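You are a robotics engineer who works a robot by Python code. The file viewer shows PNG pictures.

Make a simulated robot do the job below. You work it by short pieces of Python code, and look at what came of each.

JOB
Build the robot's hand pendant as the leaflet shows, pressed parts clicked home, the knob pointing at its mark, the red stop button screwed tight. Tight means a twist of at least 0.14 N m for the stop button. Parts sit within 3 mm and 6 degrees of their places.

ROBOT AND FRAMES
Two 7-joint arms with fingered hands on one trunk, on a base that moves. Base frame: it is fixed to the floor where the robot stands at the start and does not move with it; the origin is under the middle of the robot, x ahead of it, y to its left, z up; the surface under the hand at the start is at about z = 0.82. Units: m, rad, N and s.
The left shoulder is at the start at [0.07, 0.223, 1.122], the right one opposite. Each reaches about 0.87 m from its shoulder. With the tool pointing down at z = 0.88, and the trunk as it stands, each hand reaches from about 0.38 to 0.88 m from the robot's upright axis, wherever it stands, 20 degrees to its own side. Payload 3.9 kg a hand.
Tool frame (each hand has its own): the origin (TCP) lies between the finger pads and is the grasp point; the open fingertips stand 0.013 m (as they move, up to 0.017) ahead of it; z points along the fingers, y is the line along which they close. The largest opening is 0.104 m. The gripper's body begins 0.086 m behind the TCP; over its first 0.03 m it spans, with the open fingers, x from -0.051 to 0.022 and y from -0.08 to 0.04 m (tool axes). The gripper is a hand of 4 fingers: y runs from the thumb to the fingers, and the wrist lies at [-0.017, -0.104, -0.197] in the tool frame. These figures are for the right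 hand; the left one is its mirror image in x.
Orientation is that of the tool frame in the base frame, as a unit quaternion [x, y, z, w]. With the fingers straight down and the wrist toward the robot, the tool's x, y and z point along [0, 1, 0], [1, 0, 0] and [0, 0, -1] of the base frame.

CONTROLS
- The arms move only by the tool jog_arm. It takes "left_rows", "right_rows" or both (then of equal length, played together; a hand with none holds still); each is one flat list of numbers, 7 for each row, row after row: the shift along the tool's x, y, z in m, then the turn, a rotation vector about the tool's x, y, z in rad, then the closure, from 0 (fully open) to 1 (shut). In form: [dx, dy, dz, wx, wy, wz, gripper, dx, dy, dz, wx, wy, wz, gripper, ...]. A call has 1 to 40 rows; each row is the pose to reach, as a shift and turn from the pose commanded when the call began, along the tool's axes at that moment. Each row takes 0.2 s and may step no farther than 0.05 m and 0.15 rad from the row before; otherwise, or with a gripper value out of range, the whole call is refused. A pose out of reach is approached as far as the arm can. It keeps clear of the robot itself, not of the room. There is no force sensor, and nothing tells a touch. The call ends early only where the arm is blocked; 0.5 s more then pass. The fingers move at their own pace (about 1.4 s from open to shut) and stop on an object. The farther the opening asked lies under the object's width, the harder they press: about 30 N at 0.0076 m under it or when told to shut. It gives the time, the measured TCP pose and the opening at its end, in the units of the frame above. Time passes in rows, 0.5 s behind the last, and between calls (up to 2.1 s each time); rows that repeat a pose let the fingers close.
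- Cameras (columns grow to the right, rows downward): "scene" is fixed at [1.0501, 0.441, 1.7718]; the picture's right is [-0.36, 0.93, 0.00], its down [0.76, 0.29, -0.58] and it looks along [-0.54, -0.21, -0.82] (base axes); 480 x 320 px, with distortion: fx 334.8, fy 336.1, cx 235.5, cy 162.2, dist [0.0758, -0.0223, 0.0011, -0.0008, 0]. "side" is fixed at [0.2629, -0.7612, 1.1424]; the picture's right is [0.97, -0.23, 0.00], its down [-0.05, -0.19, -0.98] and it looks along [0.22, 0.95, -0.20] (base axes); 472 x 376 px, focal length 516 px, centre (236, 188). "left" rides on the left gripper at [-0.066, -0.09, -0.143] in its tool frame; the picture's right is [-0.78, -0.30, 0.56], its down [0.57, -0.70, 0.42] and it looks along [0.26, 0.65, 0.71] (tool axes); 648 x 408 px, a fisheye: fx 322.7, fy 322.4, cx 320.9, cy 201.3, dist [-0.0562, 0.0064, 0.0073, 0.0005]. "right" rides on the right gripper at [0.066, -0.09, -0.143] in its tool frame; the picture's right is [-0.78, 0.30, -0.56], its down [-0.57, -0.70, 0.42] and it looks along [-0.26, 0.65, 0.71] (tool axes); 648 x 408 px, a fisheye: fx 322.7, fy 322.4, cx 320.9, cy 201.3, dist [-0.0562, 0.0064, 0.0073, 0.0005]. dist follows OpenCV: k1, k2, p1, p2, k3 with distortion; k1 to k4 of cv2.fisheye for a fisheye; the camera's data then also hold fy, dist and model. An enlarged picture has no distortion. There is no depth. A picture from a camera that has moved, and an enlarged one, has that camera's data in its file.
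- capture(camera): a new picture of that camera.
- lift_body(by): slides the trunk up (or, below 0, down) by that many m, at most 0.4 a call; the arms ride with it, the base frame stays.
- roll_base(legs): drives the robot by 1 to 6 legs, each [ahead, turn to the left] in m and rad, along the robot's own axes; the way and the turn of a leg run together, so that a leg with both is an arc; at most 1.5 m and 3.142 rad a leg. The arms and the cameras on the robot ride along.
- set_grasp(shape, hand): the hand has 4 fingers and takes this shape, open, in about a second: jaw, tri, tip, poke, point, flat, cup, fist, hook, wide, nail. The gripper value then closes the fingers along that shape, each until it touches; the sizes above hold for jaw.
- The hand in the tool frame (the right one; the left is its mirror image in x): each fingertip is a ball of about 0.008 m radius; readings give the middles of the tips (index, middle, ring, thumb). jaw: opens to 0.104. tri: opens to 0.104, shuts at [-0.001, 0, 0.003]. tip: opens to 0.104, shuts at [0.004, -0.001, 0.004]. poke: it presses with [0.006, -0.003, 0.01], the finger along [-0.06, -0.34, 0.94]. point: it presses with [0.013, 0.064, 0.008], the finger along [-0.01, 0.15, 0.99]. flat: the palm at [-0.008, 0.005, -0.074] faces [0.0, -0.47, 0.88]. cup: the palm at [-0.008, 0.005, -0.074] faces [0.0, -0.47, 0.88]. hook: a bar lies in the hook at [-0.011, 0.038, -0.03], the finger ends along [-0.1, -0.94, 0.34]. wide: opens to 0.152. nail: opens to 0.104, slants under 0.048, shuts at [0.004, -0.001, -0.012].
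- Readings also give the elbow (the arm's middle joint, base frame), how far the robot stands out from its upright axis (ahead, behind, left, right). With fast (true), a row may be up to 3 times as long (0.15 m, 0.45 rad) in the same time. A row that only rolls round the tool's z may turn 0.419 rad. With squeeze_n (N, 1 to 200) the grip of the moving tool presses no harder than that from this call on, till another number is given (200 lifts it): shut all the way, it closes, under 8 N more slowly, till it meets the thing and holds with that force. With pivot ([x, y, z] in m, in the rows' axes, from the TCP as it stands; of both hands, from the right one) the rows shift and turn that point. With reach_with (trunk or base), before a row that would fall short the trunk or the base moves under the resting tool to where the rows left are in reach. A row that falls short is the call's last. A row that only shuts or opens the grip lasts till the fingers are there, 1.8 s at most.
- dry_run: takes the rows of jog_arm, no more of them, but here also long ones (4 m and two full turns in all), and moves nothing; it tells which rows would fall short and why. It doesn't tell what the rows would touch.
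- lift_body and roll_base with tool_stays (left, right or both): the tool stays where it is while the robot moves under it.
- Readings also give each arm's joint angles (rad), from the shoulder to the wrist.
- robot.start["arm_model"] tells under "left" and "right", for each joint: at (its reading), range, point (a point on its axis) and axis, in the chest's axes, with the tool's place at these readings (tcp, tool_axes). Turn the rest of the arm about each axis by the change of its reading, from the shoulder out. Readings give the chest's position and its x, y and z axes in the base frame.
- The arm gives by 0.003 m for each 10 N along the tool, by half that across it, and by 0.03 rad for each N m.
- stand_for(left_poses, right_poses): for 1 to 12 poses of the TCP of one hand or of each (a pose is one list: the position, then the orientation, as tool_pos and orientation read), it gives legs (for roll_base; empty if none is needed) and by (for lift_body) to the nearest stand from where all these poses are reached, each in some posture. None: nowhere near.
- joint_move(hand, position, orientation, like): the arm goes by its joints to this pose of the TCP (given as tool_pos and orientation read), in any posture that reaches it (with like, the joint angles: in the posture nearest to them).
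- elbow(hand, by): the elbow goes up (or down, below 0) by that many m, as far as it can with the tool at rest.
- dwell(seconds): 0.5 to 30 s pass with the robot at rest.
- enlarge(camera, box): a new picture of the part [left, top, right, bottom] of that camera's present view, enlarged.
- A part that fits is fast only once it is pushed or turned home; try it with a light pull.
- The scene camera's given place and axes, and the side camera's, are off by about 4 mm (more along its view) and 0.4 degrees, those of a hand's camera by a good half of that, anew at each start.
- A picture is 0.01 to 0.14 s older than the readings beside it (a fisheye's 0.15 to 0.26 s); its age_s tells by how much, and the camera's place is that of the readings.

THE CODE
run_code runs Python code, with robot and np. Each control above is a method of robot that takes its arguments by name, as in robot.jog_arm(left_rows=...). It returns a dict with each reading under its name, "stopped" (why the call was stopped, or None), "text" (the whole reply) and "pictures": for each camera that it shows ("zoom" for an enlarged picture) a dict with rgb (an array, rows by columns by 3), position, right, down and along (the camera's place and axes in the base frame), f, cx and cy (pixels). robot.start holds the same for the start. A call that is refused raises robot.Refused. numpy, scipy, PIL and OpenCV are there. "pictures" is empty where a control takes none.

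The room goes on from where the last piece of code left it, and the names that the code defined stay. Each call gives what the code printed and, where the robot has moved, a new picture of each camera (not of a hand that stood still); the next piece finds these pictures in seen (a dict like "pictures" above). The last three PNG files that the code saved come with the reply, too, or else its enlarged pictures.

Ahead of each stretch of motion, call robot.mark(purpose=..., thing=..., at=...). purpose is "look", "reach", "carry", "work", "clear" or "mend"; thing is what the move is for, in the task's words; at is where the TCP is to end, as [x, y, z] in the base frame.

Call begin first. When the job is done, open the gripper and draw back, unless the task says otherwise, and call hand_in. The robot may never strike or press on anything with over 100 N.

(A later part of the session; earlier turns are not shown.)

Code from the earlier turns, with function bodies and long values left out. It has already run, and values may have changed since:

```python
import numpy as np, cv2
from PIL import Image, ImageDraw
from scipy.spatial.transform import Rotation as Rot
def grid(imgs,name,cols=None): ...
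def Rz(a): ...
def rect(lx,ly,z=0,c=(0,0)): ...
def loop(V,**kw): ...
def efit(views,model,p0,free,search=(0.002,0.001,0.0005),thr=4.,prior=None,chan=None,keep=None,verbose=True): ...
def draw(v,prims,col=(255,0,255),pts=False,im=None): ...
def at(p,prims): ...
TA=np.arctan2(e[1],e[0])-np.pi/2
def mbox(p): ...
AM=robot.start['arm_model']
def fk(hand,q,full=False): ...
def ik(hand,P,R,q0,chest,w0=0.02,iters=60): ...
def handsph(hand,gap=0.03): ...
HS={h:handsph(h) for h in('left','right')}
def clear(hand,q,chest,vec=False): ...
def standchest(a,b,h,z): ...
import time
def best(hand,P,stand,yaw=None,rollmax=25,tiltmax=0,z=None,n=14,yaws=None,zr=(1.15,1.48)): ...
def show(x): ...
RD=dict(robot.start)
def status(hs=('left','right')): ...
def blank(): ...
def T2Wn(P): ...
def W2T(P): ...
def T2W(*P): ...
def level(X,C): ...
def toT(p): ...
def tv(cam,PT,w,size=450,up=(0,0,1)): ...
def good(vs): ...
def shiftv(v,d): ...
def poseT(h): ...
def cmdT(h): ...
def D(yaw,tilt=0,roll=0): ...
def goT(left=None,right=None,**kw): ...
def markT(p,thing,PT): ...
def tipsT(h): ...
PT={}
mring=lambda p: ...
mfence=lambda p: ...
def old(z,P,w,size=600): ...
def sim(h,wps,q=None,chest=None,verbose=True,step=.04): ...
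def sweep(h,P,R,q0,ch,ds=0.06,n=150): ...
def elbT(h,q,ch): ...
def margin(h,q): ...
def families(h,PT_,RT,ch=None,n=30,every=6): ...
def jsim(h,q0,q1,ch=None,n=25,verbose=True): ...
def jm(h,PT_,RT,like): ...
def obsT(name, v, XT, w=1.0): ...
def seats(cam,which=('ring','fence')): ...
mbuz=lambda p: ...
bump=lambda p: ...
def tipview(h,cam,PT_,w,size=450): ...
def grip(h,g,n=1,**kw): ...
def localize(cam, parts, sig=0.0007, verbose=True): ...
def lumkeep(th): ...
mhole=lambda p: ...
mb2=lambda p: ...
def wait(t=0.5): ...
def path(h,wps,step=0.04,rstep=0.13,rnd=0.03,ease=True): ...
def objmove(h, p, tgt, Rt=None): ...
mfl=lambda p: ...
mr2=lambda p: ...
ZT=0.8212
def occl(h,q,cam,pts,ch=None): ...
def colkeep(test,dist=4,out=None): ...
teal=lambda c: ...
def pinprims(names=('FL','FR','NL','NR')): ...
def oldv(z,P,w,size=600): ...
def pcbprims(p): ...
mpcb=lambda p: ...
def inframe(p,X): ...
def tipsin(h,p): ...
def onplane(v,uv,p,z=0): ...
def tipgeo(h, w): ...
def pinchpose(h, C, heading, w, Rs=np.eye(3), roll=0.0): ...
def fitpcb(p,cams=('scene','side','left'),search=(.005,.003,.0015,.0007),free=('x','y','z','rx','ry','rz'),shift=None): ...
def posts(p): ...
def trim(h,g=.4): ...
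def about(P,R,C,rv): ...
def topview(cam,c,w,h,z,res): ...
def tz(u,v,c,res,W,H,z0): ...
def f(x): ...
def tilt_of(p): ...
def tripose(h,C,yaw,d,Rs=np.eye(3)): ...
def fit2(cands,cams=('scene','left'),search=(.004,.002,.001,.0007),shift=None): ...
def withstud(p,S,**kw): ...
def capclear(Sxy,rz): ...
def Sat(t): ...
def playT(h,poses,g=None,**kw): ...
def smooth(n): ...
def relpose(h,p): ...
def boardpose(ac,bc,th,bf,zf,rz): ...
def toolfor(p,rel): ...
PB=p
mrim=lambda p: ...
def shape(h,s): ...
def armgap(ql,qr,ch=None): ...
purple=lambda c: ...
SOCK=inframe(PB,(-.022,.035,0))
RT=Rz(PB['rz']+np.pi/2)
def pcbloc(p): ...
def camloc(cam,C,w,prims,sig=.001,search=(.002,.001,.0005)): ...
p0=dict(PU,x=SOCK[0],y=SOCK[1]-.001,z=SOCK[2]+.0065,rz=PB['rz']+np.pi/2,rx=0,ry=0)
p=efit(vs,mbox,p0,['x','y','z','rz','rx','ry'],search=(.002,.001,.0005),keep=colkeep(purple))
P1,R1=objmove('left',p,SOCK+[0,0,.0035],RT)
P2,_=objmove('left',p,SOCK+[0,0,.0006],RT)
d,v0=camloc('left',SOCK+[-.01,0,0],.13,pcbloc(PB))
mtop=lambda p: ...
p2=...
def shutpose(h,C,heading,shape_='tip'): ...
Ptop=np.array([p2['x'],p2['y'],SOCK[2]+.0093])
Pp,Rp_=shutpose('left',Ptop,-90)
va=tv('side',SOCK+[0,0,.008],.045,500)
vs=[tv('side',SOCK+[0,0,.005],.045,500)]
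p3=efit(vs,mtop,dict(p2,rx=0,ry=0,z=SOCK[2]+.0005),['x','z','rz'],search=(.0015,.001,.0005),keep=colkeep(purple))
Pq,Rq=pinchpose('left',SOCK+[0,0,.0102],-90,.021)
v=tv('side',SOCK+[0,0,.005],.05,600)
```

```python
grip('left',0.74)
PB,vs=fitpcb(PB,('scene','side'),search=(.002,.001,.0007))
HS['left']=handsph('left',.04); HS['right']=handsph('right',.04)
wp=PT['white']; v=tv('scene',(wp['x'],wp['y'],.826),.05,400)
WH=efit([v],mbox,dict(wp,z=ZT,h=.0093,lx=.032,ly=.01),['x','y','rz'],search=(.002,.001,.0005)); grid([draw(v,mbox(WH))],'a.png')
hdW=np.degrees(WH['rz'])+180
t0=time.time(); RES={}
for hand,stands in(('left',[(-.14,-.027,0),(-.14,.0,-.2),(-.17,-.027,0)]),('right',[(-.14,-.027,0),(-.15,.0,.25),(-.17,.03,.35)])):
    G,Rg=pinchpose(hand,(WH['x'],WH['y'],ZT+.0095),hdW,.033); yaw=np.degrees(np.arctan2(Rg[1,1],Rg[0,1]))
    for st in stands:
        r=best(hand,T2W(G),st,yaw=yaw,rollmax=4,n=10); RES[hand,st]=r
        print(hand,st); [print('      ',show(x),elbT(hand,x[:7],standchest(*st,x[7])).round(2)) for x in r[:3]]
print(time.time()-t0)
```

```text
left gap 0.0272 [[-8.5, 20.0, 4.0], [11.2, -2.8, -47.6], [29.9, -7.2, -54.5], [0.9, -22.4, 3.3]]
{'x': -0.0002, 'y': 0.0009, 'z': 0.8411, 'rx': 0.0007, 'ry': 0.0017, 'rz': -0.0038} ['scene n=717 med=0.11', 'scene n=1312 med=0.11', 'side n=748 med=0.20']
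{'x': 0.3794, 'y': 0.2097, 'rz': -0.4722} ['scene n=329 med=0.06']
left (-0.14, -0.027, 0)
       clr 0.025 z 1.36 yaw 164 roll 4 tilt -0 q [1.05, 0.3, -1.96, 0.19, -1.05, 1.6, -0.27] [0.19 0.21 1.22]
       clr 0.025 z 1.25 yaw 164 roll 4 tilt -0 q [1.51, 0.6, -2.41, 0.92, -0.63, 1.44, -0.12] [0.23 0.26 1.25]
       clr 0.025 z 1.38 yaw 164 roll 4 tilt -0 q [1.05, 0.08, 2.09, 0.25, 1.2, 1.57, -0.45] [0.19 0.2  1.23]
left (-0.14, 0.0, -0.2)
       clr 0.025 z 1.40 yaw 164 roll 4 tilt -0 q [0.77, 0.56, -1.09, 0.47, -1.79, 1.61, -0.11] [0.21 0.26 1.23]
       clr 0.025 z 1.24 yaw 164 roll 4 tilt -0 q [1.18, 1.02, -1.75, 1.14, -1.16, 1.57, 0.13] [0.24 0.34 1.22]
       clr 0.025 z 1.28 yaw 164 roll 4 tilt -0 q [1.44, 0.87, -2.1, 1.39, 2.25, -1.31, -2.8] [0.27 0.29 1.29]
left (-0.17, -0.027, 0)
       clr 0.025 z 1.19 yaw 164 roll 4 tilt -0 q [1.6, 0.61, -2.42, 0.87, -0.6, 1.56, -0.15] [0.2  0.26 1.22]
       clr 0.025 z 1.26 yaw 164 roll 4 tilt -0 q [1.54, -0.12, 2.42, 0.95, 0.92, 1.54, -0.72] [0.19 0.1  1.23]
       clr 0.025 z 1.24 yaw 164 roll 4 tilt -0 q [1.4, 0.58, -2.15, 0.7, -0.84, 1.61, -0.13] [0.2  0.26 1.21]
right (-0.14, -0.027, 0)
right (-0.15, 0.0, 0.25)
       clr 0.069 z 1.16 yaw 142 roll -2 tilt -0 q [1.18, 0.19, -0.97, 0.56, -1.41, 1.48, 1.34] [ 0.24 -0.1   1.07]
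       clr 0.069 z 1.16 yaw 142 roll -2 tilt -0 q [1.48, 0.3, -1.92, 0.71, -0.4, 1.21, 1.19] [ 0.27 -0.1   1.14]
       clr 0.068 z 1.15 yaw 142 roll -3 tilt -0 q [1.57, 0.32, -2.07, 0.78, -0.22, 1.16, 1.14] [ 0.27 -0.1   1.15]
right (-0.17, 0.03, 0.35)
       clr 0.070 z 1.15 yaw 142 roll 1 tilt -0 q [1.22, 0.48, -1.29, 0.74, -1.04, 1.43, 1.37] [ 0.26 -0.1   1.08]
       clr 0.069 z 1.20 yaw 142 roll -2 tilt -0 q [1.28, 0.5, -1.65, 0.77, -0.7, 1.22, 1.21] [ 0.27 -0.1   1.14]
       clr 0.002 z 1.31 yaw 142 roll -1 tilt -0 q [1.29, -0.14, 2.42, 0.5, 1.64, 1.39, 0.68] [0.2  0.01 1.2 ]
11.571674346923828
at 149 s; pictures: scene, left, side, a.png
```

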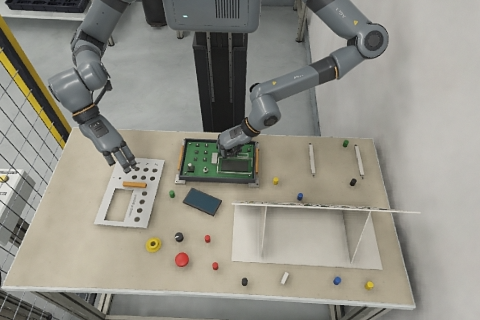

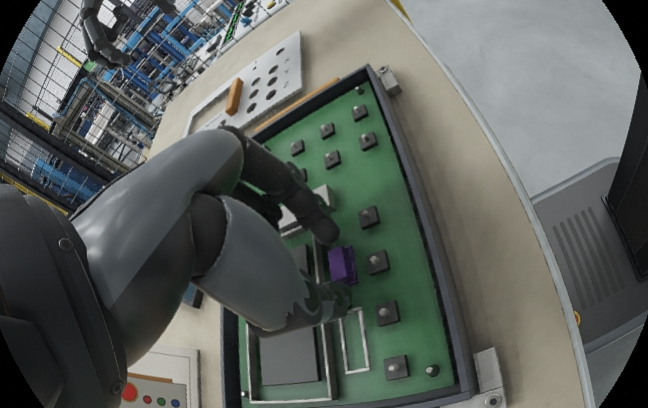

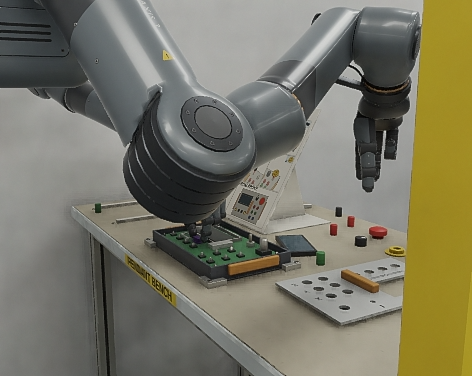

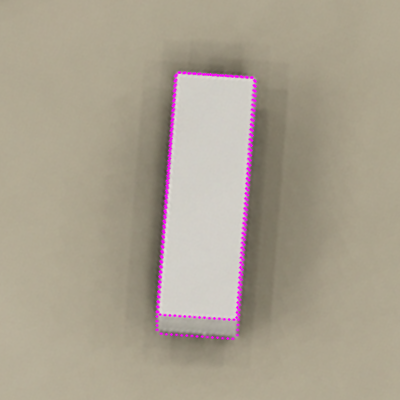

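```python
class Sim:
    def __init__(s):
        s.q={h:np.array(RD[h+'_joint angles']) for h in('left','right')}; x,y,h=RD['robot x, y, heading']; s.st=np.r_[W2T([x,y,0])[:2],h-TA]; s.z=RD['chest position'][2]
    def ch(s): return standchest(*s.st,s.z)
    def pose(s,h): p,r=fk(h,s.q[h]); c=s.ch(); return W2T(c[1]@p+c[0]),Rz(-TA)@c[1]@r
    def acc(s,m):
        for h in s.q:
            for k,v in clear(h,s.q[h],s.ch()).items(): m[h[0]+'.'+k]=min(m.get(h[0]+'.'+k,9),v)
            m[h[0]+'.lim']=min(m.get(h[0]+'.lim',9),round(float(margin(h,s.q[h])),2))
        m['arms']=min(m.get('arms',9),armgap(s.q['left'],s.q['right'],s.ch()))
        m['col']=min(m.get('col',9),round(float(-.137-max(s.st[0]-.055*np.cos(s.st[2])+sg*.115*np.sin(s.st[2]) for sg in(1,-1))),3))
    def rep(s,t,m,v):
        if v: print(t,{k:x for k,x in m.items() if x<(.07 if 'lim' not in k else .2)})
        return m
    def jog(s,h,wps,v=True):
        m={}; P0,R0=s.pose(h); em=0
        for w in wps:
            P1=np.array(w[0],float) if w[0] is not None else P0; R1=w[1] if w[1] is not None else R0
            rv=Rot.from_matrix(R1@R0.T).as_rotvec(); n=int(max(np.linalg.norm(P1-P0)/.025,np.linalg.norm(rv)/.1))+1
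            for t in np.arange(1,n+1)/n:
                s.q[h],e=ik(h,T2W(P0+(P1-P0)*t),Rz(TA)@Rot.from_rotvec(rv*t).as_matrix()@R0,s.q[h],s.ch()); em=max(em,e); s.acc(m)
            P0,R0=P1,R1
        m['err']=-em if em>1e-3 else 9
        return s.rep('jog %s q=%s elb=%s'%(h,np.round(s.q[h],2).tolist(),elbT(h,s.q[h],s.ch()).round(2)),m,v)
    def roll(s,d,t,v=True):
        m={}; n=10
        for i in range(n):
            s.st=s.st+[d/n*np.cos(s.st[2]+t/n/2),d/n*np.sin(s.st[2]+t/n/2),t/n]; s.acc(m)
        return s.rep('roll %s L%s R%s'%(s.st.round(3),s.pose('left')[0].round(2),s.pose('right')[0].round(2)),m,v)
    def lift(s,by,v=True,stay=()):
        m={}; ps={h:s.pose(h) for h in stay}
        for i in range(6):
            s.z+=by/6
            for h in stay: s.q[h],e=ik(h,T2W(ps[h][0]),Rz(TA)@ps[h][1],s.q[h],s.ch())
            s.acc(m)
        return s.rep('lift %.3f'%s.z,m,v)
GW,RW=pinchpose('right',(WH['x'],WH['y'],ZT+.0090),hdW,.033)
for d_,t_,dz in((.225,.42,.11),(.235,.5,.11),(.225,.5,.08)):
    print('---',d_,t_,dz); s=Sim(); print(s.st)
    s.jog('left',[((-.02,.04,.92),None),((-.04,.22,1.10),D(-10))])
    s.roll(d_,t_)
    s.jog('right',[((.42,.10,.99),D(110)),(GW+[0,0,dz+.025],RW)])
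    s.lift(-dz); s.jog('right',[(GW,None)])
```

```text
--- 0.225 0.42 0.11
[-0.3882 -0.0284 -0.0032]
jog left q=[0.11, -0.37, 0.05, 2.48, -0.3, -1.98, -0.45] elb=[-0.26  0.09  1.04] {'l.wall': 0.06, 'l.body': -0.051, 'l.lim': 0.03, 'err': np.float64(-0.07067496338027444)}
roll [-0.17   0.017  0.417] L[0.1  0.41 1.08] R[0.39 0.01 1.  ] {'l.body': -0.046, 'l.lim': 0.03, 'col': 0.036}
jog right q=[0.88, 0.36, -0.57, 1.19, 1.43, -1.66, -1.37] elb=[ 0.24 -0.1   1.16] {'l.body': -0.046, 'l.lim': 0.03, 'r.leaf': 0.053, 'col': 0.036}
lift 1.192 {'l.table': 0.001, 'l.body': -0.046, 'l.lim': 0.03, 'r.leaf': 0.013, 'col': 0.036}
jog right q=[0.87, 0.34, -0.59, 1.13, 1.42, -1.62, -1.42] elb=[ 0.23 -0.09  1.04] {'l.table': 0.001, 'l.body': -0.046, 'l.lim': 0.03, 'r.leaf': 0.022, 'col': 0.036}
--- 0.235 0.5 0.11
[-0.3882 -0.0284 -0.0032]
jog left q=[0.11, -0.37, 0.05, 2.48, -0.3, -1.98, -0.45] elb=[-0.26  0.09  1.04] {'l.wall': 0.06, 'l.body': -0.051, 'l.lim': 0.03, 'err': np.float64(-0.07067496338027444)}
roll [-0.163  0.028  0.497] L[0.08 0.44 1.08] R[0.39 0.07 1.  ] {'l.body': -0.046, 'l.lim': 0.03, 'r.leaf': 0.055, 'col': 0.019}
jog right q=[0.75, 0.49, -0.49, 1.38, 1.44, -1.67, -1.3] elb=[ 0.25 -0.11  1.14] {'l.body': -0.046, 'l.lim': 0.03, 'r.leaf': 0.051, 'col': 0.019}
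lift 1.192 {'l.table': 0.001, 'l.body': -0.046, 'l.lim': 0.03, 'r.leaf': 0.021, 'col': 0.019}
jog right q=[0.73, 0.47, -0.52, 1.33, 1.42, -1.64, -1.35] elb=[ 0.25 -0.11  1.02] {'l.table': 0.001, 'l.body': -0.046, 'l.lim': 0.03, 'r.leaf': 0.033, 'col': 0.019}
--- 0.225 0.5 0.08
[-0.3882 -0.0284 -0.0032]
jog left q=[0.11, -0.37, 0.05, 2.48, -0.3, -1.98, -0.45] elb=[-0.26  0.09  1.04] {'l.wall': 0.06, 'l.body': -0.051, 'l.lim': 0.03, 'err': np.float64(-0.07067496338027444)}
roll [-0.172  0.026  0.497] L[0.07 0.44 1.08] R[0.38 0.06 1.  ] {'l.body': -0.046, 'l.lim': 0.03, 'r.leaf': 0.05, 'col': 0.029}
jog right q=[0.76, 0.45, -0.52, 1.26, 1.42, -1.63, -1.39] elb=[ 0.24 -0.1   1.14] {'l.body': -0.046, 'l.lim': 0.03, 'r.leaf': 0.036, 'col': 0.029}
lift 1.222 {'l.table': 0.031, 'l.body': -0.046, 'l.lim': 0.03, 'r.leaf': 0.013, 'col': 0.029}
jog right q=[0.75, 0.43, -0.54, 1.2, 1.4, -1.6, -1.44] elb=[ 0.23 -0.09  1.05] {'l.table': 0.031, 'l.body': -0.046, 'l.lim': 0.03, 'r.leaf': 0.02, 'col': 0.029}
at 149 s; pictures: none, as the robot has not moved
```

```python
for d_,t_,z_ in((.225,.5,1.19),(.225,.6,1.19),(.215,.62,1.22)):
    s=Sim(); s.roll(d_,t_,False); s.z=z_; m={}; s.acc(m); print('---',s.st.round(3),z_,'col',m['col'])
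    for seed in([0.73,0.47,-0.52,1.33,1.42,-1.64,-1.35],):
        f=sweep('right',T2W(GW),Rz(TA)@RW,seed,s.ch())
        for q in f[::6]:
            c=clear('right',q,s.ch()); print('  ',np.round(q,2),elbT('right',q,s.ch()).round(2),c['leaf'],c['table'],c['body'],'m %.2f'%margin('right',q))
for P,y in(((.05,.20,1.05),-20),((.08,.15,1.08),-45),((.06,.12,1.05),-60),((.08,.2,1.0),0)):
    s=Sim(); s.jog('left',[((-.02,.04,.92),None),(P,D(y))]); s.roll(.225,.55); s.lift(-.1)
```

```text
--- [-0.172  0.026  0.497] 1.19 col 0.029
   [ 1.59  0.67 -1.98  1.14  2.81 -1.04 -1.79] [ 0.29 -0.06  1.23] 0.069 0.126 0.178 m 0.05
   [ 1.48  0.74 -1.77  1.19  2.58 -1.06 -1.67] [ 0.3  -0.08  1.21] 0.063 0.126 0.187 m 0.28
   [ 1.35  0.77 -1.56  1.23  2.36 -1.11 -1.57] [ 0.3  -0.1   1.18] 0.056 0.126 0.192 m 0.50
   [ 1.2   0.77 -1.33  1.26  2.16 -1.19 -1.48] [ 0.3  -0.12  1.15] 0.05 0.126 0.194 m 0.71
   [ 1.06  0.74 -1.1   1.28  1.96 -1.3  -1.42] [ 0.29 -0.12  1.11] 0.045 0.126 0.19 m 0.71
   [ 0.93  0.66 -0.87  1.29  1.76 -1.42 -1.38] [ 0.27 -0.12  1.08] 0.04 0.126 0.179 m 0.59
   [ 0.82  0.55 -0.65  1.28  1.56 -1.55 -1.36] [ 0.25 -0.11  1.04] 0.036 0.117 0.162 m 0.46
   [ 0.74  0.41 -0.45  1.27  1.36 -1.69 -1.38] [ 0.23 -0.09  1.02] 0.028 0.089 0.139 m 0.32
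   [ 0.7   0.26 -0.25  1.25  1.14 -1.81 -1.43] [ 0.21 -0.07  1.  ] 0.009 0.07 0.114 m 0.19
   [ 0.7   0.1  -0.07  1.23  0.91 -1.92 -1.51] [ 0.19 -0.03  0.99] -0.018 0.062 0.091 m 0.09
--- [-0.176  0.036  0.597] 1.19 col 0.02
   [ 1.6   0.87 -2.03  1.29  2.82 -0.98 -1.81] [ 0.31 -0.05  1.24] 0.07 0.126 0.195 m 0.04
   [ 1.47  0.93 -1.82  1.34  2.6  -1.01 -1.69] [ 0.31 -0.08  1.22] 0.07 0.126 0.204 m 0.26
   [ 1.33  0.97 -1.59  1.37  2.4  -1.06 -1.58] [ 0.31 -0.1   1.2 ] 0.065 0.126 0.211 m 0.46
   [ 1.17  0.98 -1.36  1.4   2.21 -1.13 -1.49] [ 0.31 -0.12  1.16] 0.058 0.126 0.214 m 0.65
   [ 1.01  0.95 -1.12  1.42  2.04 -1.23 -1.42] [ 0.3  -0.13  1.13] 0.052 0.126 0.212 m 0.78
   [ 0.86  0.88 -0.89  1.43  1.86 -1.34 -1.37] [ 0.29 -0.13  1.09] 0.047 0.126 0.205 m 0.66
   [ 0.73  0.77 -0.67  1.43  1.68 -1.48 -1.34] [ 0.27 -0.12  1.06] 0.043 0.126 0.19 m 0.53
   [ 0.64  0.62 -0.46  1.42  1.49 -1.62 -1.34] [ 0.25 -0.11  1.02] 0.038 0.093 0.169 m 0.38
   [ 0.59  0.46 -0.27  1.41  1.29 -1.77 -1.37] [ 0.22 -0.08  0.99] 0.027 0.066 0.142 m 0.24
   [ 0.57  0.29 -0.09  1.39  1.07 -1.9  -1.43] [ 0.2  -0.05  0.98] 0.001 0.048 0.113 m 0.11
--- [-0.187  0.035  0.617] 1.22 col 0.028
   [ 1.5   0.84 -1.98  1.2   2.79 -0.99 -1.84] [ 0.3  -0.04  1.25] 0.07 0.126 0.196 m 0.07
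   [ 1.38  0.9  -1.77  1.24  2.57 -1.02 -1.73] [ 0.3  -0.07  1.23] 0.07 0.126 0.204 m 0.29
   [ 1.24  0.94 -1.54  1.28  2.36 -1.07 -1.62] [ 0.3  -0.09  1.2 ] 0.061 0.126 0.209 m 0.50
   [ 1.09  0.94 -1.31  1.31  2.17 -1.15 -1.54] [ 0.3  -0.11  1.17] 0.053 0.126 0.21 m 0.69
   [ 0.94  0.9  -1.07  1.32  1.98 -1.25 -1.47] [ 0.29 -0.11  1.14] 0.044 0.126 0.206 m 0.76
   [ 0.8   0.82 -0.84  1.33  1.8  -1.36 -1.43] [ 0.27 -0.12  1.1 ] 0.036 0.126 0.197 m 0.65
   [ 0.69  0.71 -0.61  1.33  1.61 -1.49 -1.41] [ 0.25 -0.11  1.07] 0.03 0.126 0.181 m 0.51
   [ 0.62  0.56 -0.4   1.32  1.41 -1.63 -1.42] [ 0.23 -0.09  1.04] 0.023 0.111 0.159 m 0.37
   [ 0.58  0.4  -0.21  1.31  1.2  -1.77 -1.46] [ 0.21 -0.07  1.02] 0.007 0.089 0.132 m 0.24
   [ 0.58  0.24 -0.02  1.28  0.97 -1.88 -1.53] [ 0.19 -0.03  1.  ] -0.02 0.076 0.106 m 0.13
jog left q=[-0.06, 0.15, -0.04, 2.48, 0.31, -1.77, -0.1] elb=[-0.3   0.24  1.02] {'l.wall': 0.047, 'l.lim': 0.03}
roll [-0.174  0.031  0.547] L[0.08 0.46 1.05] R[0.38 0.1  1.  ] {'l.wall': 0.066, 'l.lim': 0.03, 'r.leaf': 0.037, 'col': 0.024}
lift 1.202 {'l.wall': 0.066, 'l.table': 0.051, 'l.lim': 0.03, 'r.leaf': 0.006, 'r.table': 0.055, 'col': 0.024}
jog left q=[0.57, 1.61, -0.72, 2.44, 1.29, -0.77, 0.33] elb=[-0.24  0.47  1.33] {'l.wall': 0.039, 'l.lim': 0.05}
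roll [-0.174  0.031  0.547] L[0.13 0.43 1.08] R[0.38 0.1  1.  ] {'l.wall': -0.026, 'l.lim': 0.07, 'r.leaf': 0.037, 'col': 0.024}
lift 1.202 {'l.leaf': 0.052, 'l.wall': -0.026, 'l.lim': 0.07, 'r.leaf': 0.006, 'r.table': 0.055, 'col': 0.024}
jog left q=[0.62, 1.52, -0.82, 2.42, 1.38, -0.77, 0.03] elb=[-0.22  0.47  1.3 ] {'l.wall': 0.044, 'l.lim': 0.07}
roll [-0.174  0.031  0.547] L[0.13 0.39 1.05] R[0.38 0.1  1.  ] {'l.wall': -0.031, 'l.lim': 0.09, 'r.leaf': 0.037, 'col': 0.024}
lift 1.202 {'l.leaf': 0.034, 'l.wall': -0.031, 'l.lim': 0.09, 'r.leaf': 0.006, 'r.table': 0.055, 'col': 0.024}
jog left q=[0.11, 1.28, -0.61, 2.42, 0.43, -1.17, 1.16] elb=[-0.27  0.47  1.21] {'l.wall': 0.046, 'l.lim': 0.07}
roll [-0.174  0.031  0.547] L[0.11 0.47 1.  ] R[0.38 0.1  1.  ] {'l.wall': 0.0, 'l.lim': 0.1, 'r.leaf': 0.037, 'col': 0.024}
lift 1.202 {'l.leaf': 0.043, 'l.wall': 0.0, 'l.lim': 0.1, 'r.leaf': 0.006, 'r.table': 0.055, 'col': 0.024}
at 149 s; pictures: none, as the robot has not moved
```

```python
import inspect, time
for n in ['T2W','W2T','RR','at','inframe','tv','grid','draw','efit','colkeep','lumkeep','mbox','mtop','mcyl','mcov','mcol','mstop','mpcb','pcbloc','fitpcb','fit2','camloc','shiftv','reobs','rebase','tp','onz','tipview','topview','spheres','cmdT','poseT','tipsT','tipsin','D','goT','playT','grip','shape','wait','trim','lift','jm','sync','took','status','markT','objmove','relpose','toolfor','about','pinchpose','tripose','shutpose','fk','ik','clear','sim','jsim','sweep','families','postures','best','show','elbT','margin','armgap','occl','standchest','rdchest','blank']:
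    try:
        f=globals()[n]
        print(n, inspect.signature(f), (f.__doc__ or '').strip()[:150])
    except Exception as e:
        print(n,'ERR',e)
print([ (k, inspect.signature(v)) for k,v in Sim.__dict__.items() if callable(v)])
status()
print(PT)
print(WH, hdW, PB)
```

```text
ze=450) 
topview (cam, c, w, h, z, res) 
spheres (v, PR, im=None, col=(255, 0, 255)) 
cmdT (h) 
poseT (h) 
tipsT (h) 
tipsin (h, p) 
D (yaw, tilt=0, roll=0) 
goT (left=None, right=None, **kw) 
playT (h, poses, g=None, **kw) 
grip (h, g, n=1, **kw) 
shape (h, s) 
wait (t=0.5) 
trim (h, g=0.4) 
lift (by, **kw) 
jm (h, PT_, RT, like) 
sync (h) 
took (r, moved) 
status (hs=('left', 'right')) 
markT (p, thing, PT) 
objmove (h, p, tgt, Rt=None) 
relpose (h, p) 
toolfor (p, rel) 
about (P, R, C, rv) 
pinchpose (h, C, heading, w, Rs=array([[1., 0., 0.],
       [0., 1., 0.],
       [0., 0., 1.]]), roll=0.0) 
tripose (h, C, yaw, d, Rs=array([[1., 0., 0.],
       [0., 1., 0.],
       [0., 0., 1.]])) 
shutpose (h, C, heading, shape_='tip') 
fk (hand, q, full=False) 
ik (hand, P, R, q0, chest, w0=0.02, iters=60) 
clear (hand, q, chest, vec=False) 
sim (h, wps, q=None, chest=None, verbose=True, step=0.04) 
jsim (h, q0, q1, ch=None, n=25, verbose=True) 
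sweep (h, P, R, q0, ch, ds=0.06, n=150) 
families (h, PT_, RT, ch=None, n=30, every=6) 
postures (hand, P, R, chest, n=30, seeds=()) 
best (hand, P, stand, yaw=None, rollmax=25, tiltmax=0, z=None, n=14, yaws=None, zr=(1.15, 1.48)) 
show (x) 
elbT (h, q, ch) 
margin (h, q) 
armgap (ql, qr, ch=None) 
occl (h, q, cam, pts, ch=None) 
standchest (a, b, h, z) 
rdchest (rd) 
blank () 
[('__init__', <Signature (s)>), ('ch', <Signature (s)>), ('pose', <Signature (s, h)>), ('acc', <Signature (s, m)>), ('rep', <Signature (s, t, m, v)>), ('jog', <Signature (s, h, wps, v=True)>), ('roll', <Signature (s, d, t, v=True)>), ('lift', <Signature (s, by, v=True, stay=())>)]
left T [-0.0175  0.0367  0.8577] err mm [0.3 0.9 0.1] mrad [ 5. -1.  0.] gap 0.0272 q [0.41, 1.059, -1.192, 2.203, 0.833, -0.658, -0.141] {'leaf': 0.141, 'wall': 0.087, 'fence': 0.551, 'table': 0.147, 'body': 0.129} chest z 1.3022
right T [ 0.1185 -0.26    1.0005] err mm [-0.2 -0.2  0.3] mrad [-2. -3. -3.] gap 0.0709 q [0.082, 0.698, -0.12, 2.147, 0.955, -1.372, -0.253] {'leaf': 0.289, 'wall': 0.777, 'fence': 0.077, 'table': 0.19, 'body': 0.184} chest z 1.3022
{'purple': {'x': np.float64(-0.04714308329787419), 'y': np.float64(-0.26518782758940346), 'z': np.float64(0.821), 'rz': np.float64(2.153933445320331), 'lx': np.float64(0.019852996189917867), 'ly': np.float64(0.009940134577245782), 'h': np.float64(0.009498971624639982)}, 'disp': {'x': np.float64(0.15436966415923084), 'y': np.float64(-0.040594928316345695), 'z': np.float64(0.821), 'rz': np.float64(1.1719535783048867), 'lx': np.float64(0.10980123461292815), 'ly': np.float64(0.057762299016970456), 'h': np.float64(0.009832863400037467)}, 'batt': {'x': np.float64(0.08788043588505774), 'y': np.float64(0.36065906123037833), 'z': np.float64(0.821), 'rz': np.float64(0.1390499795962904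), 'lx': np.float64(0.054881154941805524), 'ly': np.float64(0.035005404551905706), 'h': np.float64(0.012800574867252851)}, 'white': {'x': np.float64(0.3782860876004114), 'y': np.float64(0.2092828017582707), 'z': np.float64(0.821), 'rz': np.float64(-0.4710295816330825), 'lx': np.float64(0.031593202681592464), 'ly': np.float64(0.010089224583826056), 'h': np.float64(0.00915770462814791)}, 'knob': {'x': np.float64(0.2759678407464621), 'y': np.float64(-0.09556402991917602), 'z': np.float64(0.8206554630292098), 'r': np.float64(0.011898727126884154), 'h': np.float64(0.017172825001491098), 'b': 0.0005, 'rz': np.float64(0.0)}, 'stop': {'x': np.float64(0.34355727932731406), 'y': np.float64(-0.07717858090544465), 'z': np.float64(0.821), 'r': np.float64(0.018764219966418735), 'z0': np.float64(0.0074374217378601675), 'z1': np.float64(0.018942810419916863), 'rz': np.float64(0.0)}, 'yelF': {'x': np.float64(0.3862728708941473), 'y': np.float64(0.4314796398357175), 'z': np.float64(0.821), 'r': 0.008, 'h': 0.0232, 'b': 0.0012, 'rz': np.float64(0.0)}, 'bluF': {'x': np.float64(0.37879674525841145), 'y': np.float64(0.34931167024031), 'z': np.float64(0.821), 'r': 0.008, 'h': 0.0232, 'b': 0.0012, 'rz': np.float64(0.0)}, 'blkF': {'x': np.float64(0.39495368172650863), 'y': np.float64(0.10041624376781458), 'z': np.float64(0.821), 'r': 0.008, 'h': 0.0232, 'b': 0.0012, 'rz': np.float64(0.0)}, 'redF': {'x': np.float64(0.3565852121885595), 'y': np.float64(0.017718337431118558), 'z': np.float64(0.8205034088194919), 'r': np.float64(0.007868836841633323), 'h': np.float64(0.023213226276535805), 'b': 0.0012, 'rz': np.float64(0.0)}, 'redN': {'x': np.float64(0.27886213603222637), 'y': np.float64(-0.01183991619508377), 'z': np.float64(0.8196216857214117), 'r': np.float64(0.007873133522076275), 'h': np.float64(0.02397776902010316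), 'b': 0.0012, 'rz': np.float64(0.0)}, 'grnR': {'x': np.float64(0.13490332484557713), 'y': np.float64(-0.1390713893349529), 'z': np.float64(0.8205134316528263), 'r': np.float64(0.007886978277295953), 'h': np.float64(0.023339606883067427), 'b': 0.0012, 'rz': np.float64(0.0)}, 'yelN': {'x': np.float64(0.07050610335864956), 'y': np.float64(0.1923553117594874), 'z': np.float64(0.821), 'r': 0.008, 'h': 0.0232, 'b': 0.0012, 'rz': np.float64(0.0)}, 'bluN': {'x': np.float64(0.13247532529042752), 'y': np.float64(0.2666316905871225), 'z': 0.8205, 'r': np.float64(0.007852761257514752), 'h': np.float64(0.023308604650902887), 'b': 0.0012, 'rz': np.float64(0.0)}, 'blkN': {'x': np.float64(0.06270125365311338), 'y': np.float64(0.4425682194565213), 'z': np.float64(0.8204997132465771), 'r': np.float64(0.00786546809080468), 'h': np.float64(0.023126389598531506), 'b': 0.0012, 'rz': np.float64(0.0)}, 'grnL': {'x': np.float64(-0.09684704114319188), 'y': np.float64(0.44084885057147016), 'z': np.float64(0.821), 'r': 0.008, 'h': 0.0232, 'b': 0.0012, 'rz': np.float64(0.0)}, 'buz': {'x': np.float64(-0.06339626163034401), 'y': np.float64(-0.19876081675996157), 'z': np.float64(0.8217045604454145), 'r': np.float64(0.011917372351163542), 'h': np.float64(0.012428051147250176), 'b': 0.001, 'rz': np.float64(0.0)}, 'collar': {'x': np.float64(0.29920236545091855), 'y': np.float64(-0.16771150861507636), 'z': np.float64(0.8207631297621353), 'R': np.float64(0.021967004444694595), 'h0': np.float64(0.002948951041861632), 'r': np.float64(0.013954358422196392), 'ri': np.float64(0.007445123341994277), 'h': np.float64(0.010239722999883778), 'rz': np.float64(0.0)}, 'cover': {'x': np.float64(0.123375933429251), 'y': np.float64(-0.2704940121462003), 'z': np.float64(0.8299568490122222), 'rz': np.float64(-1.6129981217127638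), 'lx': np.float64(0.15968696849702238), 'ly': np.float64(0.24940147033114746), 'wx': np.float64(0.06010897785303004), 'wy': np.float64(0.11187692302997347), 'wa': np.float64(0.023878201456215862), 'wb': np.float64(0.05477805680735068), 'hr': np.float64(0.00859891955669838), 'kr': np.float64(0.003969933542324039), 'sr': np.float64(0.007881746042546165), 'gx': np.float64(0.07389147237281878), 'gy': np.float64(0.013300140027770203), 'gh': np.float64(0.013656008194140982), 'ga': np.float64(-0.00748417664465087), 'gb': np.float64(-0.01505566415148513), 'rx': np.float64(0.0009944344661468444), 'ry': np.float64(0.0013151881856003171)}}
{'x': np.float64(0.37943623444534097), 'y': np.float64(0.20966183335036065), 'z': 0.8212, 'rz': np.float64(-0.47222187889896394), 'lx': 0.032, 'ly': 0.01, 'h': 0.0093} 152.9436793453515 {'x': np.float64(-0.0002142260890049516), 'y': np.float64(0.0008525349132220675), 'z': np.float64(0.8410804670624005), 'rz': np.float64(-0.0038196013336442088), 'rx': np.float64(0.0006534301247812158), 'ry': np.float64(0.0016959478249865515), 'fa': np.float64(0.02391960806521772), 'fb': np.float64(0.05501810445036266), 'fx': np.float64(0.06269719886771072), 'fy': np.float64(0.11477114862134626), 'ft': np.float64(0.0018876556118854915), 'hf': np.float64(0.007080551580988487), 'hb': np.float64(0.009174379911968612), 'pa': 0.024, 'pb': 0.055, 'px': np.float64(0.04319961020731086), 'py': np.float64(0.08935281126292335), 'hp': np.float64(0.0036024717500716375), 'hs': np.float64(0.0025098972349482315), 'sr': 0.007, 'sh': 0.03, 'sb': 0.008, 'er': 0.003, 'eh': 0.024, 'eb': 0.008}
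at 149 s; pictures: none, as the robot has not moved
```

```python
s=robot.capture(camera='scene')['pictures']['scene']['rgb']; d=robot.capture(camera='side')['pictures']['side']['rgb']
l=robot.capture(camera='left')['pictures']['left']['rgb']; r_=robot.capture(camera='right')['pictures']['right']['rgb']
im=np.zeros((752+408,1904,3),np.uint8)
im[:640,:960]=cv2.resize(s,None,fx=2,fy=2,interpolation=cv2.INTER_CUBIC); im[:752,960:]=cv2.resize(d,None,fx=2,fy=2,interpolation=cv2.INTER_CUBIC)
im[752:,:648]=l; im[752:,660:660+648]=r_
Image.fromarray(im).save('now.png')
print(AM['right']['range'], AM['left']['range'])
print({k:v for k,v in RD.items() if k not in('pictures','text','arm_model')})
```

```text
[[-1.15192, 2.96706], [-0.40143, 2.56563], [-2.56563, 2.56563], [0.03491, 2.51327], [-2.86234, 2.86234], [-2.00713, 2.00713], [-3.00197, 3.00197]] [[-1.15192, 2.96706], [-0.40143, 2.56563], [-2.56563, 2.56563], [0.03491, 2.51327], [-2.86234, 2.86234], [-2.00713, 2.00713], [-3.00197, 3.00197]]
{'stopped': None, 'time_s': 148.6, 'left_tool_pos': [0.4161, 0.1855, 0.856], 'left_orientation': [0.963, 0.268, 0.004, 0.01], 'left_finger_gap': 0.0272, 'left_shape': 'tip', 'left_fingertips': [[-0.0085, 0.02, 0.004], [0.0112, -0.0028, -0.0476], [0.0299, -0.0072, -0.0545], [0.0009, -0.0224, 0.0033]], 'left_joint angles': [0.41, 1.059, -1.192, 2.203, 0.833, -0.658, -0.141], 'left_elbow': [0.1128, 0.4989, 1.1606], 'right_tool_pos': [0.636, -0.0557, 0.9988], 'right_orientation': [0.237, 0.972, 0.0, 0.002], 'right_finger_gap': 0.0709, 'right_shape': 'tri', 'right_fingertips': [[0.0109, 0.0427, 0.0046], [-0.0111, 0.0436, 0.004], [-0.0301, -0.0071, -0.0536], [-0.0009, -0.0437, 0.0033]], 'right_joint angles': [0.082, 0.698, -0.12, 2.147, 0.955, -1.372, -0.253], 'right_elbow': [0.3232, -0.336,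 1.0819], 'trunk travel left (down, up)': [-0.755, 0.185], 'robot x, y, heading': [0.0828, 0.0107, 0.306], 'stands out': [0.574, 0.243, 0.521, 0.483], 'chest position': [0.0828, 0.0126, 1.3022], 'chest axes': [[0.9531, 0.3025, -0.0001], [-0.3025, 0.9531, 0.0], [0.0001, 0.0, 1.0]], "right joints allow a turn about the tool's z of": [2.094, -3.316], "left joints allow a turn about the tool's z of": [4.538, -2.443]}
at 149 s; pictures: now.png
```

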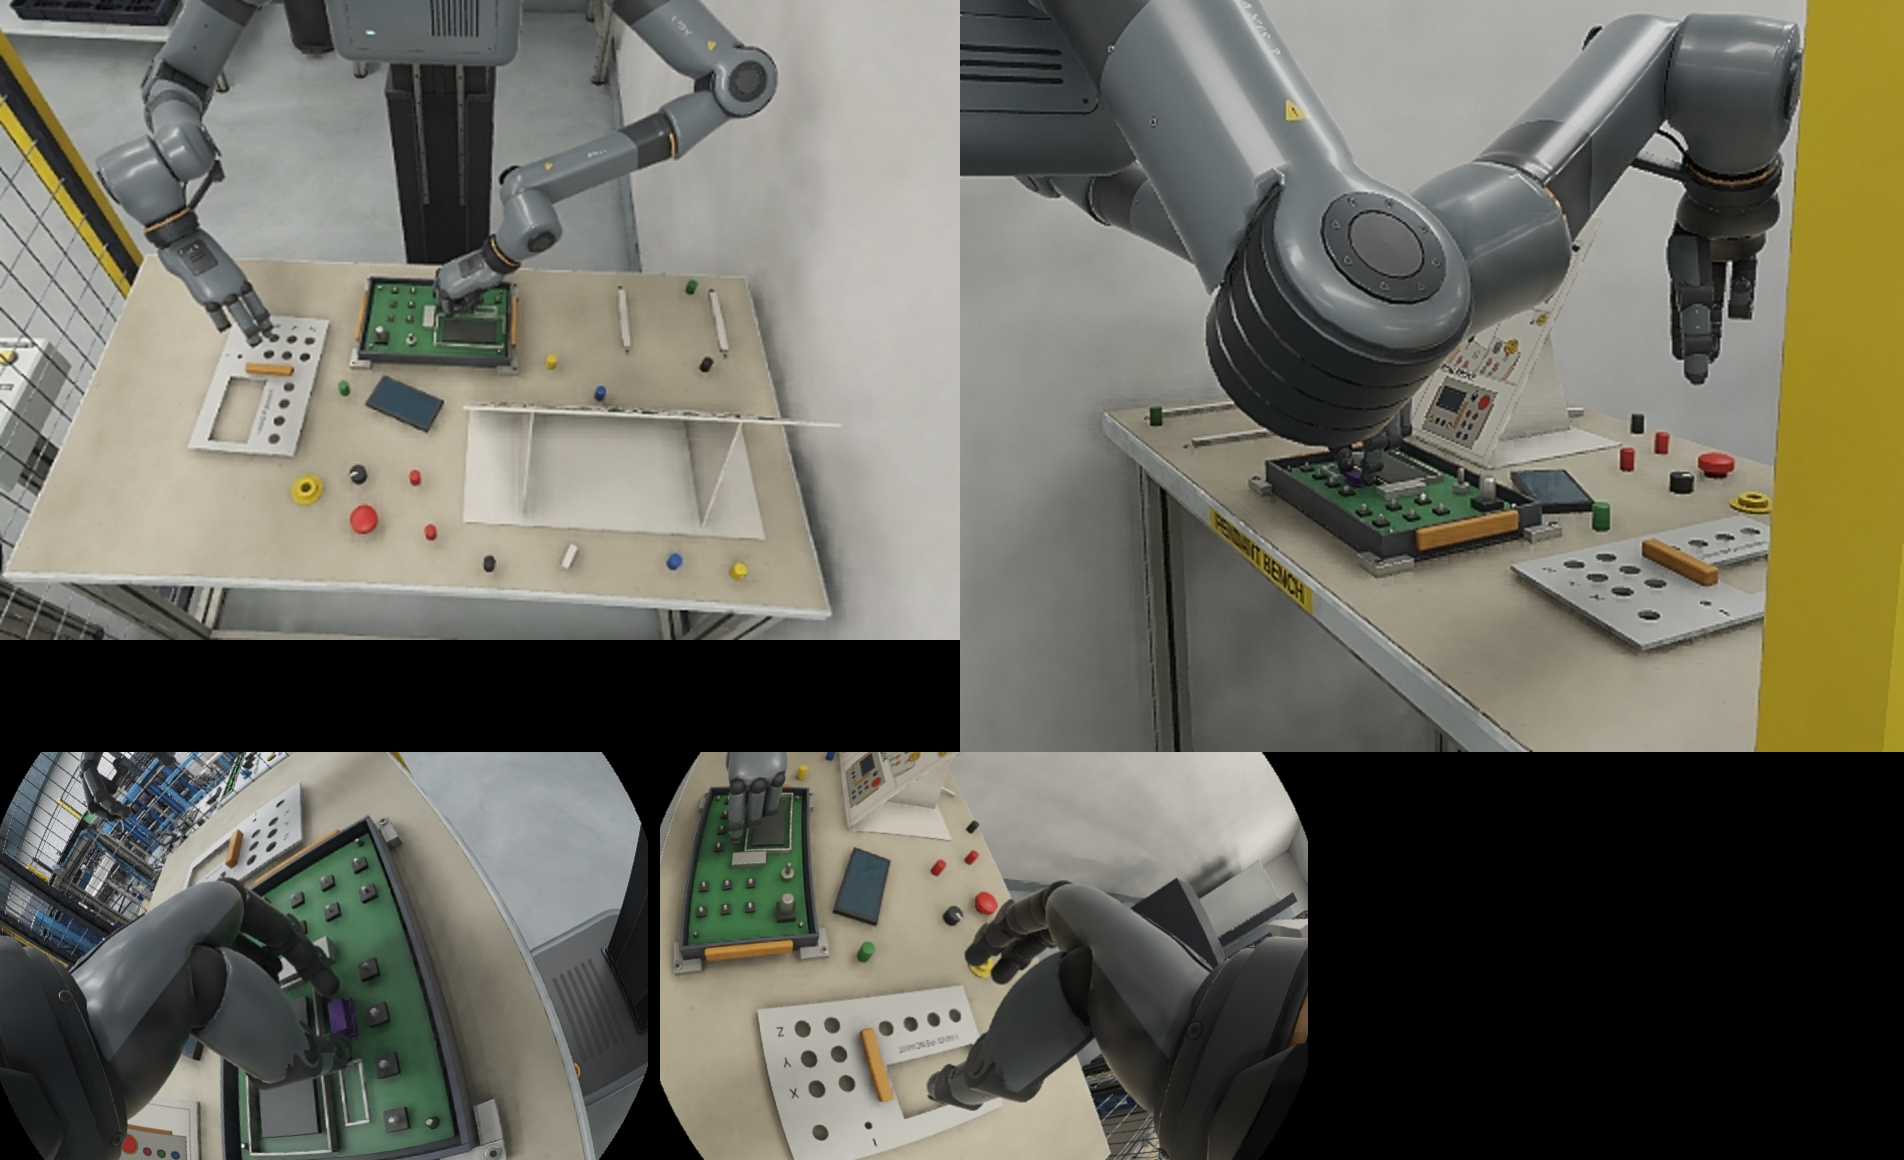

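```python
s=Sim(); print(s.__dict__)
def arcend(st,d,t):
    a,b,h=st
    if abs(t)<1e-6: return (a+d*np.cos(h),b+d*np.sin(h),h)
    r=d/t; return (a+r*(np.sin(h+t)-np.sin(h)),b-r*(np.cos(h+t)-np.cos(h)),h+t)
def stT():
    x,y,h=RD['robot x, y, heading']; p=W2T([x,y,0]); return (p[0],p[1],h-TA)
def colclear(st):
    a,b,h=st; C=np.array([[-.055,.115],[-.055,-.115]])@Rz(h)[:2,:2].T+[a,b]
    return -0.137-C[:,0].max()
print(stT())
t0=time.time()
for d,t in[(.2,.4),(.2,.5),(.2,.6),(.2,.7),(.22,.3),(.22,.4),(.22,.5),(.22,.6),(.18,.7),(.18,.8)]:
    st=arcend(stT(),d,t); out=[]
    for z in(1.2,1.25,1.3):
        ch=standchest(*st,z); b_=None
        for rl in(0.,):
            G,Rg=pinchpose('right',(WH['x'],WH['y'],ZT+.009),hdW,.033)
            F=families('right',G,Rg,ch,n=8,every=0)
            for f in F:
                for q in f[::2]:
                    c=clear('right',q,ch); sc=min(min(c.values()),margin('right',q)*.3)
                    if b_ is None or sc>b_[0]: b_=(round(sc,3),np.round(q,2).tolist(),round(elbT('right',q,ch)[2],2))
        out.append((z,b_))
    print(d,t,np.round(st,3),'col %.3f'%colclear(st)); [print('    ',o) for o in out]
    if time.time()-t0>100: break
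blank()
```

```text
{'q': {'left': array([ 0.41 ,  1.059, -1.192,  2.203,  0.833, -0.658, -0.141]), 'right': array([ 0.082,  0.698, -0.12 ,  2.147,  0.955, -1.372, -0.253])}, 'st': array([-0.3882, -0.0284, -0.0032]), 'z': 1.3022}
(np.float64(-0.38822876173854), np.float64(-0.028413336481667207), np.float64(-0.003237793473586381))
0.2 0.4 [-0.193  0.01   0.397] col 0.063
     (1.2, (0.037, [1.39, 0.37, -2.13, 0.53, -0.16, 1.3, 1.05], np.float64(1.15)))
     (1.25, (0.004, [1.28, 0.17, -1.36, 0.36, 2.2, -1.38, -1.85], np.float64(1.17)))
     (1.3, None)
0.2 0.5 [-0.196  0.02   0.497] col 0.053
     (1.2, (0.061, [1.24, 0.64, -1.67, 0.74, -0.62, 1.27, 1.17], np.float64(1.14)))
     (1.25, (0.049, [1.37, 0.51, -1.8, 0.78, 2.64, -1.16, -1.84], np.float64(1.21)))
     (1.3, (0.03, [1.23, 0.26, -1.69, 0.35, 2.55, -1.29, -1.96], np.float64(1.21)))
0.2 0.6 [-0.2    0.029  0.597] col 0.044
     (1.2, (0.07, [1.49, 0.8, -2.29, 1.04, -0.03, 1.07, 0.95], np.float64(1.22)))
     (1.25, (0.067, [1.35, 0.72, -2.23, 0.88, -0.05, 1.08, 0.92], np.float64(1.22)))
     (1.3, (0.061, [1.24, 0.6, -1.77, 0.79, 2.62, -1.11, -1.91], np.float64(1.24)))
0.2 0.7 [-0.204  0.038  0.697] col 0.035
     (1.2, (0.07, [1.48, 1.0, -2.29, 1.17, -0.07, 1.03, 0.93], np.float64(1.23)))
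     (1.25, (0.07, [1.36, 0.91, -2.28, 1.05, -0.01, 1.02, 0.86], np.float64(1.24)))
     (1.3, (0.07, [1.17, 0.83, -1.71, 0.99, 2.57, -1.04, -1.88], np.float64(1.25)))
0.22 0.3 [-0.171  0.004  0.297] col 0.053
     (1.2, (0.028, [1.46, 0.15, -2.45, 0.44, 0.18, 1.32, 1.0], np.float64(1.15)))
     (1.25, None)
     (1.3, None)
0.22 0.4 [-0.174  0.014  0.397] col 0.043
     (1.2, (0.062, [1.37, 0.48, -1.94, 0.72, -0.37, 1.22, 1.13], np.float64(1.16)))
     (1.25, (0.045, [1.4, 0.33, -1.8, 0.7, 2.63, -1.17, -1.82], np.float64(1.21)))
     (1.3, None)
0.22 0.5 [-0.177  0.025  0.497] col 0.034
     (1.2, (0.07, [1.53, 0.66, -2.29, 1.01, -0.02, 1.06, 0.98], np.float64(1.21)))
     (1.25, (0.07, [1.4, 0.57, -2.28, 0.86, 0.0, 1.07, 0.93], np.float64(1.22)))
     (1.3, (0.061, [1.29, 0.44, -1.82, 0.73, 2.65, -1.1, -1.89], np.float64(1.24)))
0.22 0.6 [-0.181  0.035  0.597] col 0.025
     (1.2, (0.07, [1.53, 0.85, -2.32, 1.17, -0.03, 1.0, 0.94], np.float64(1.23)))
     (1.25, (0.07, [1.41, 0.77, -2.29, 1.04, -0.01, 1.0, 0.89], np.float64(1.24)))
     (1.3, (0.07, [1.29, 0.66, -2.29, 0.86, 0.04, 1.02, 0.83], np.float64(1.25)))
0.18 0.7 [-0.222  0.032  0.697] col 0.054
     (1.2, (0.064, [1.45, 0.95, -2.28, 1.04, -0.04, 1.1, 0.92], np.float64(1.22)))
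     (1.25, (0.061, [1.37, 0.83, -2.36, 0.92, 0.09, 1.09, 0.82], np.float64(1.24)))
     (1.3, (0.06, [1.19, 0.74, -1.74, 0.8, 2.64, -1.12, -1.94], np.float64(1.24)))
0.18 0.8 [-0.227  0.039  0.797] col 0.046
     (1.2, (0.07, [1.38, 1.15, -2.2, 1.14, -0.14, 1.07, 0.93], np.float64(1.22)))
     (1.25, (0.068, [1.28, 1.04, -2.21, 1.03, -0.06, 1.06, 0.84], np.float64(1.24)))
     (1.3, (0.068, [1.11, 0.95, -1.66, 0.98, 2.58, -1.07, -1.92], np.float64(1.25)))
at 149 s; pictures: a.png
```

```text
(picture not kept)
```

```python
GW,RW=pinchpose('right',(WH['x'],WH['y'],ZT+.009),hdW,.033)
print(GW, np.degrees(np.arctan2(RW[1,1],RW[0,1])))
import dis
s=Sim()
r=s.jog('right',[((0.04,-0.41,0.96),D(100))])
print(r)
r=s.jog('left',[((-0.02,0.04,0.93),D(-70)),((0.0,0.06,0.97),D(-30))])
r=s.roll(.2,.7); print(r)
print(s.pose('right')[0],s.pose('left')[0],s.q)
r=s.jog('right',[((0.39,0.08,0.92),RW),(GW+[0,0,.05],RW),(GW,RW)])
print(s.q)
blank()
```

```text
[0.3817 0.213  0.8334] 142.22229369193283
jog right q=[0.05, 0.93, 0.06, 1.77, 1.62, -1.77, -1.47] elb=[-0.28 -0.49  1.14] {'r.fence': 0.009}
{'l.leaf': 0.142, 'l.wall': 0.089, 'l.fence': 0.549, 'l.table': 0.147, 'l.body': 0.129, 'l.lim': 0.31, 'r.leaf': 0.307, 'r.wall': 0.779, 'r.fence': 0.009, 'r.table': 0.198, 'r.body': 0.191, 'r.lim': 0.24, 'arms': 0.255, 'col': 0.306, 'err': 9}
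jog left q=[-0.04, 0.76, -0.74, 2.48, 0.2, -1.29, 0.54] elb=[-0.31  0.38  1.08] {'l.body': 0.065, 'l.lim': 0.03, 'r.fence': 0.009}
roll [-0.204  0.038  0.697] L[0.04 0.36 0.97] R[0.37 0.02 0.96] {'l.body': 0.065, 'l.lim': 0.03, 'r.leaf': 0.048, 'r.fence': 0.027, 'col': 0.035}
{'l.leaf': 0.125, 'l.wall': 0.11, 'l.fence': 0.616, 'l.table': 0.2, 'l.body': 0.065, 'l.lim': 0.03, 'r.leaf': 0.048, 'r.wall': 0.492, 'r.fence': 0.027, 'r.table': 0.208, 'r.body': 0.225, 'r.lim': 0.24, 'arms': 0.326, 'col': 0.035}
[0.3694 0.0222 0.96  ] [0.0361 0.3559 0.97  ] {'left': array([-0.0391,  0.7612, -0.7426,  2.4833,  0.1974, -1.2854,  0.5414]), 'right': array([ 0.0541,  0.9346,  0.0641,  1.7704,  1.6189, -1.768 , -1.4652])}
jog right q=[0.58, 0.54, -0.38, 1.07, 1.37, -1.53, -1.63] elb=[ 0.22 -0.06  1.11] {'l.body': 0.065, 'l.lim': 0.03, 'r.leaf': -0.009, 'col': 0.035}
{'left': array([-0.0391,  0.7612, -0.7426,  2.4833,  0.1974, -1.2854,  0.5414]), 'right': array([ 0.5768,  0.5426, -0.3832,  1.0737,  1.3681, -1.529 , -1.6303])}
at 149 s; pictures: a.png
```

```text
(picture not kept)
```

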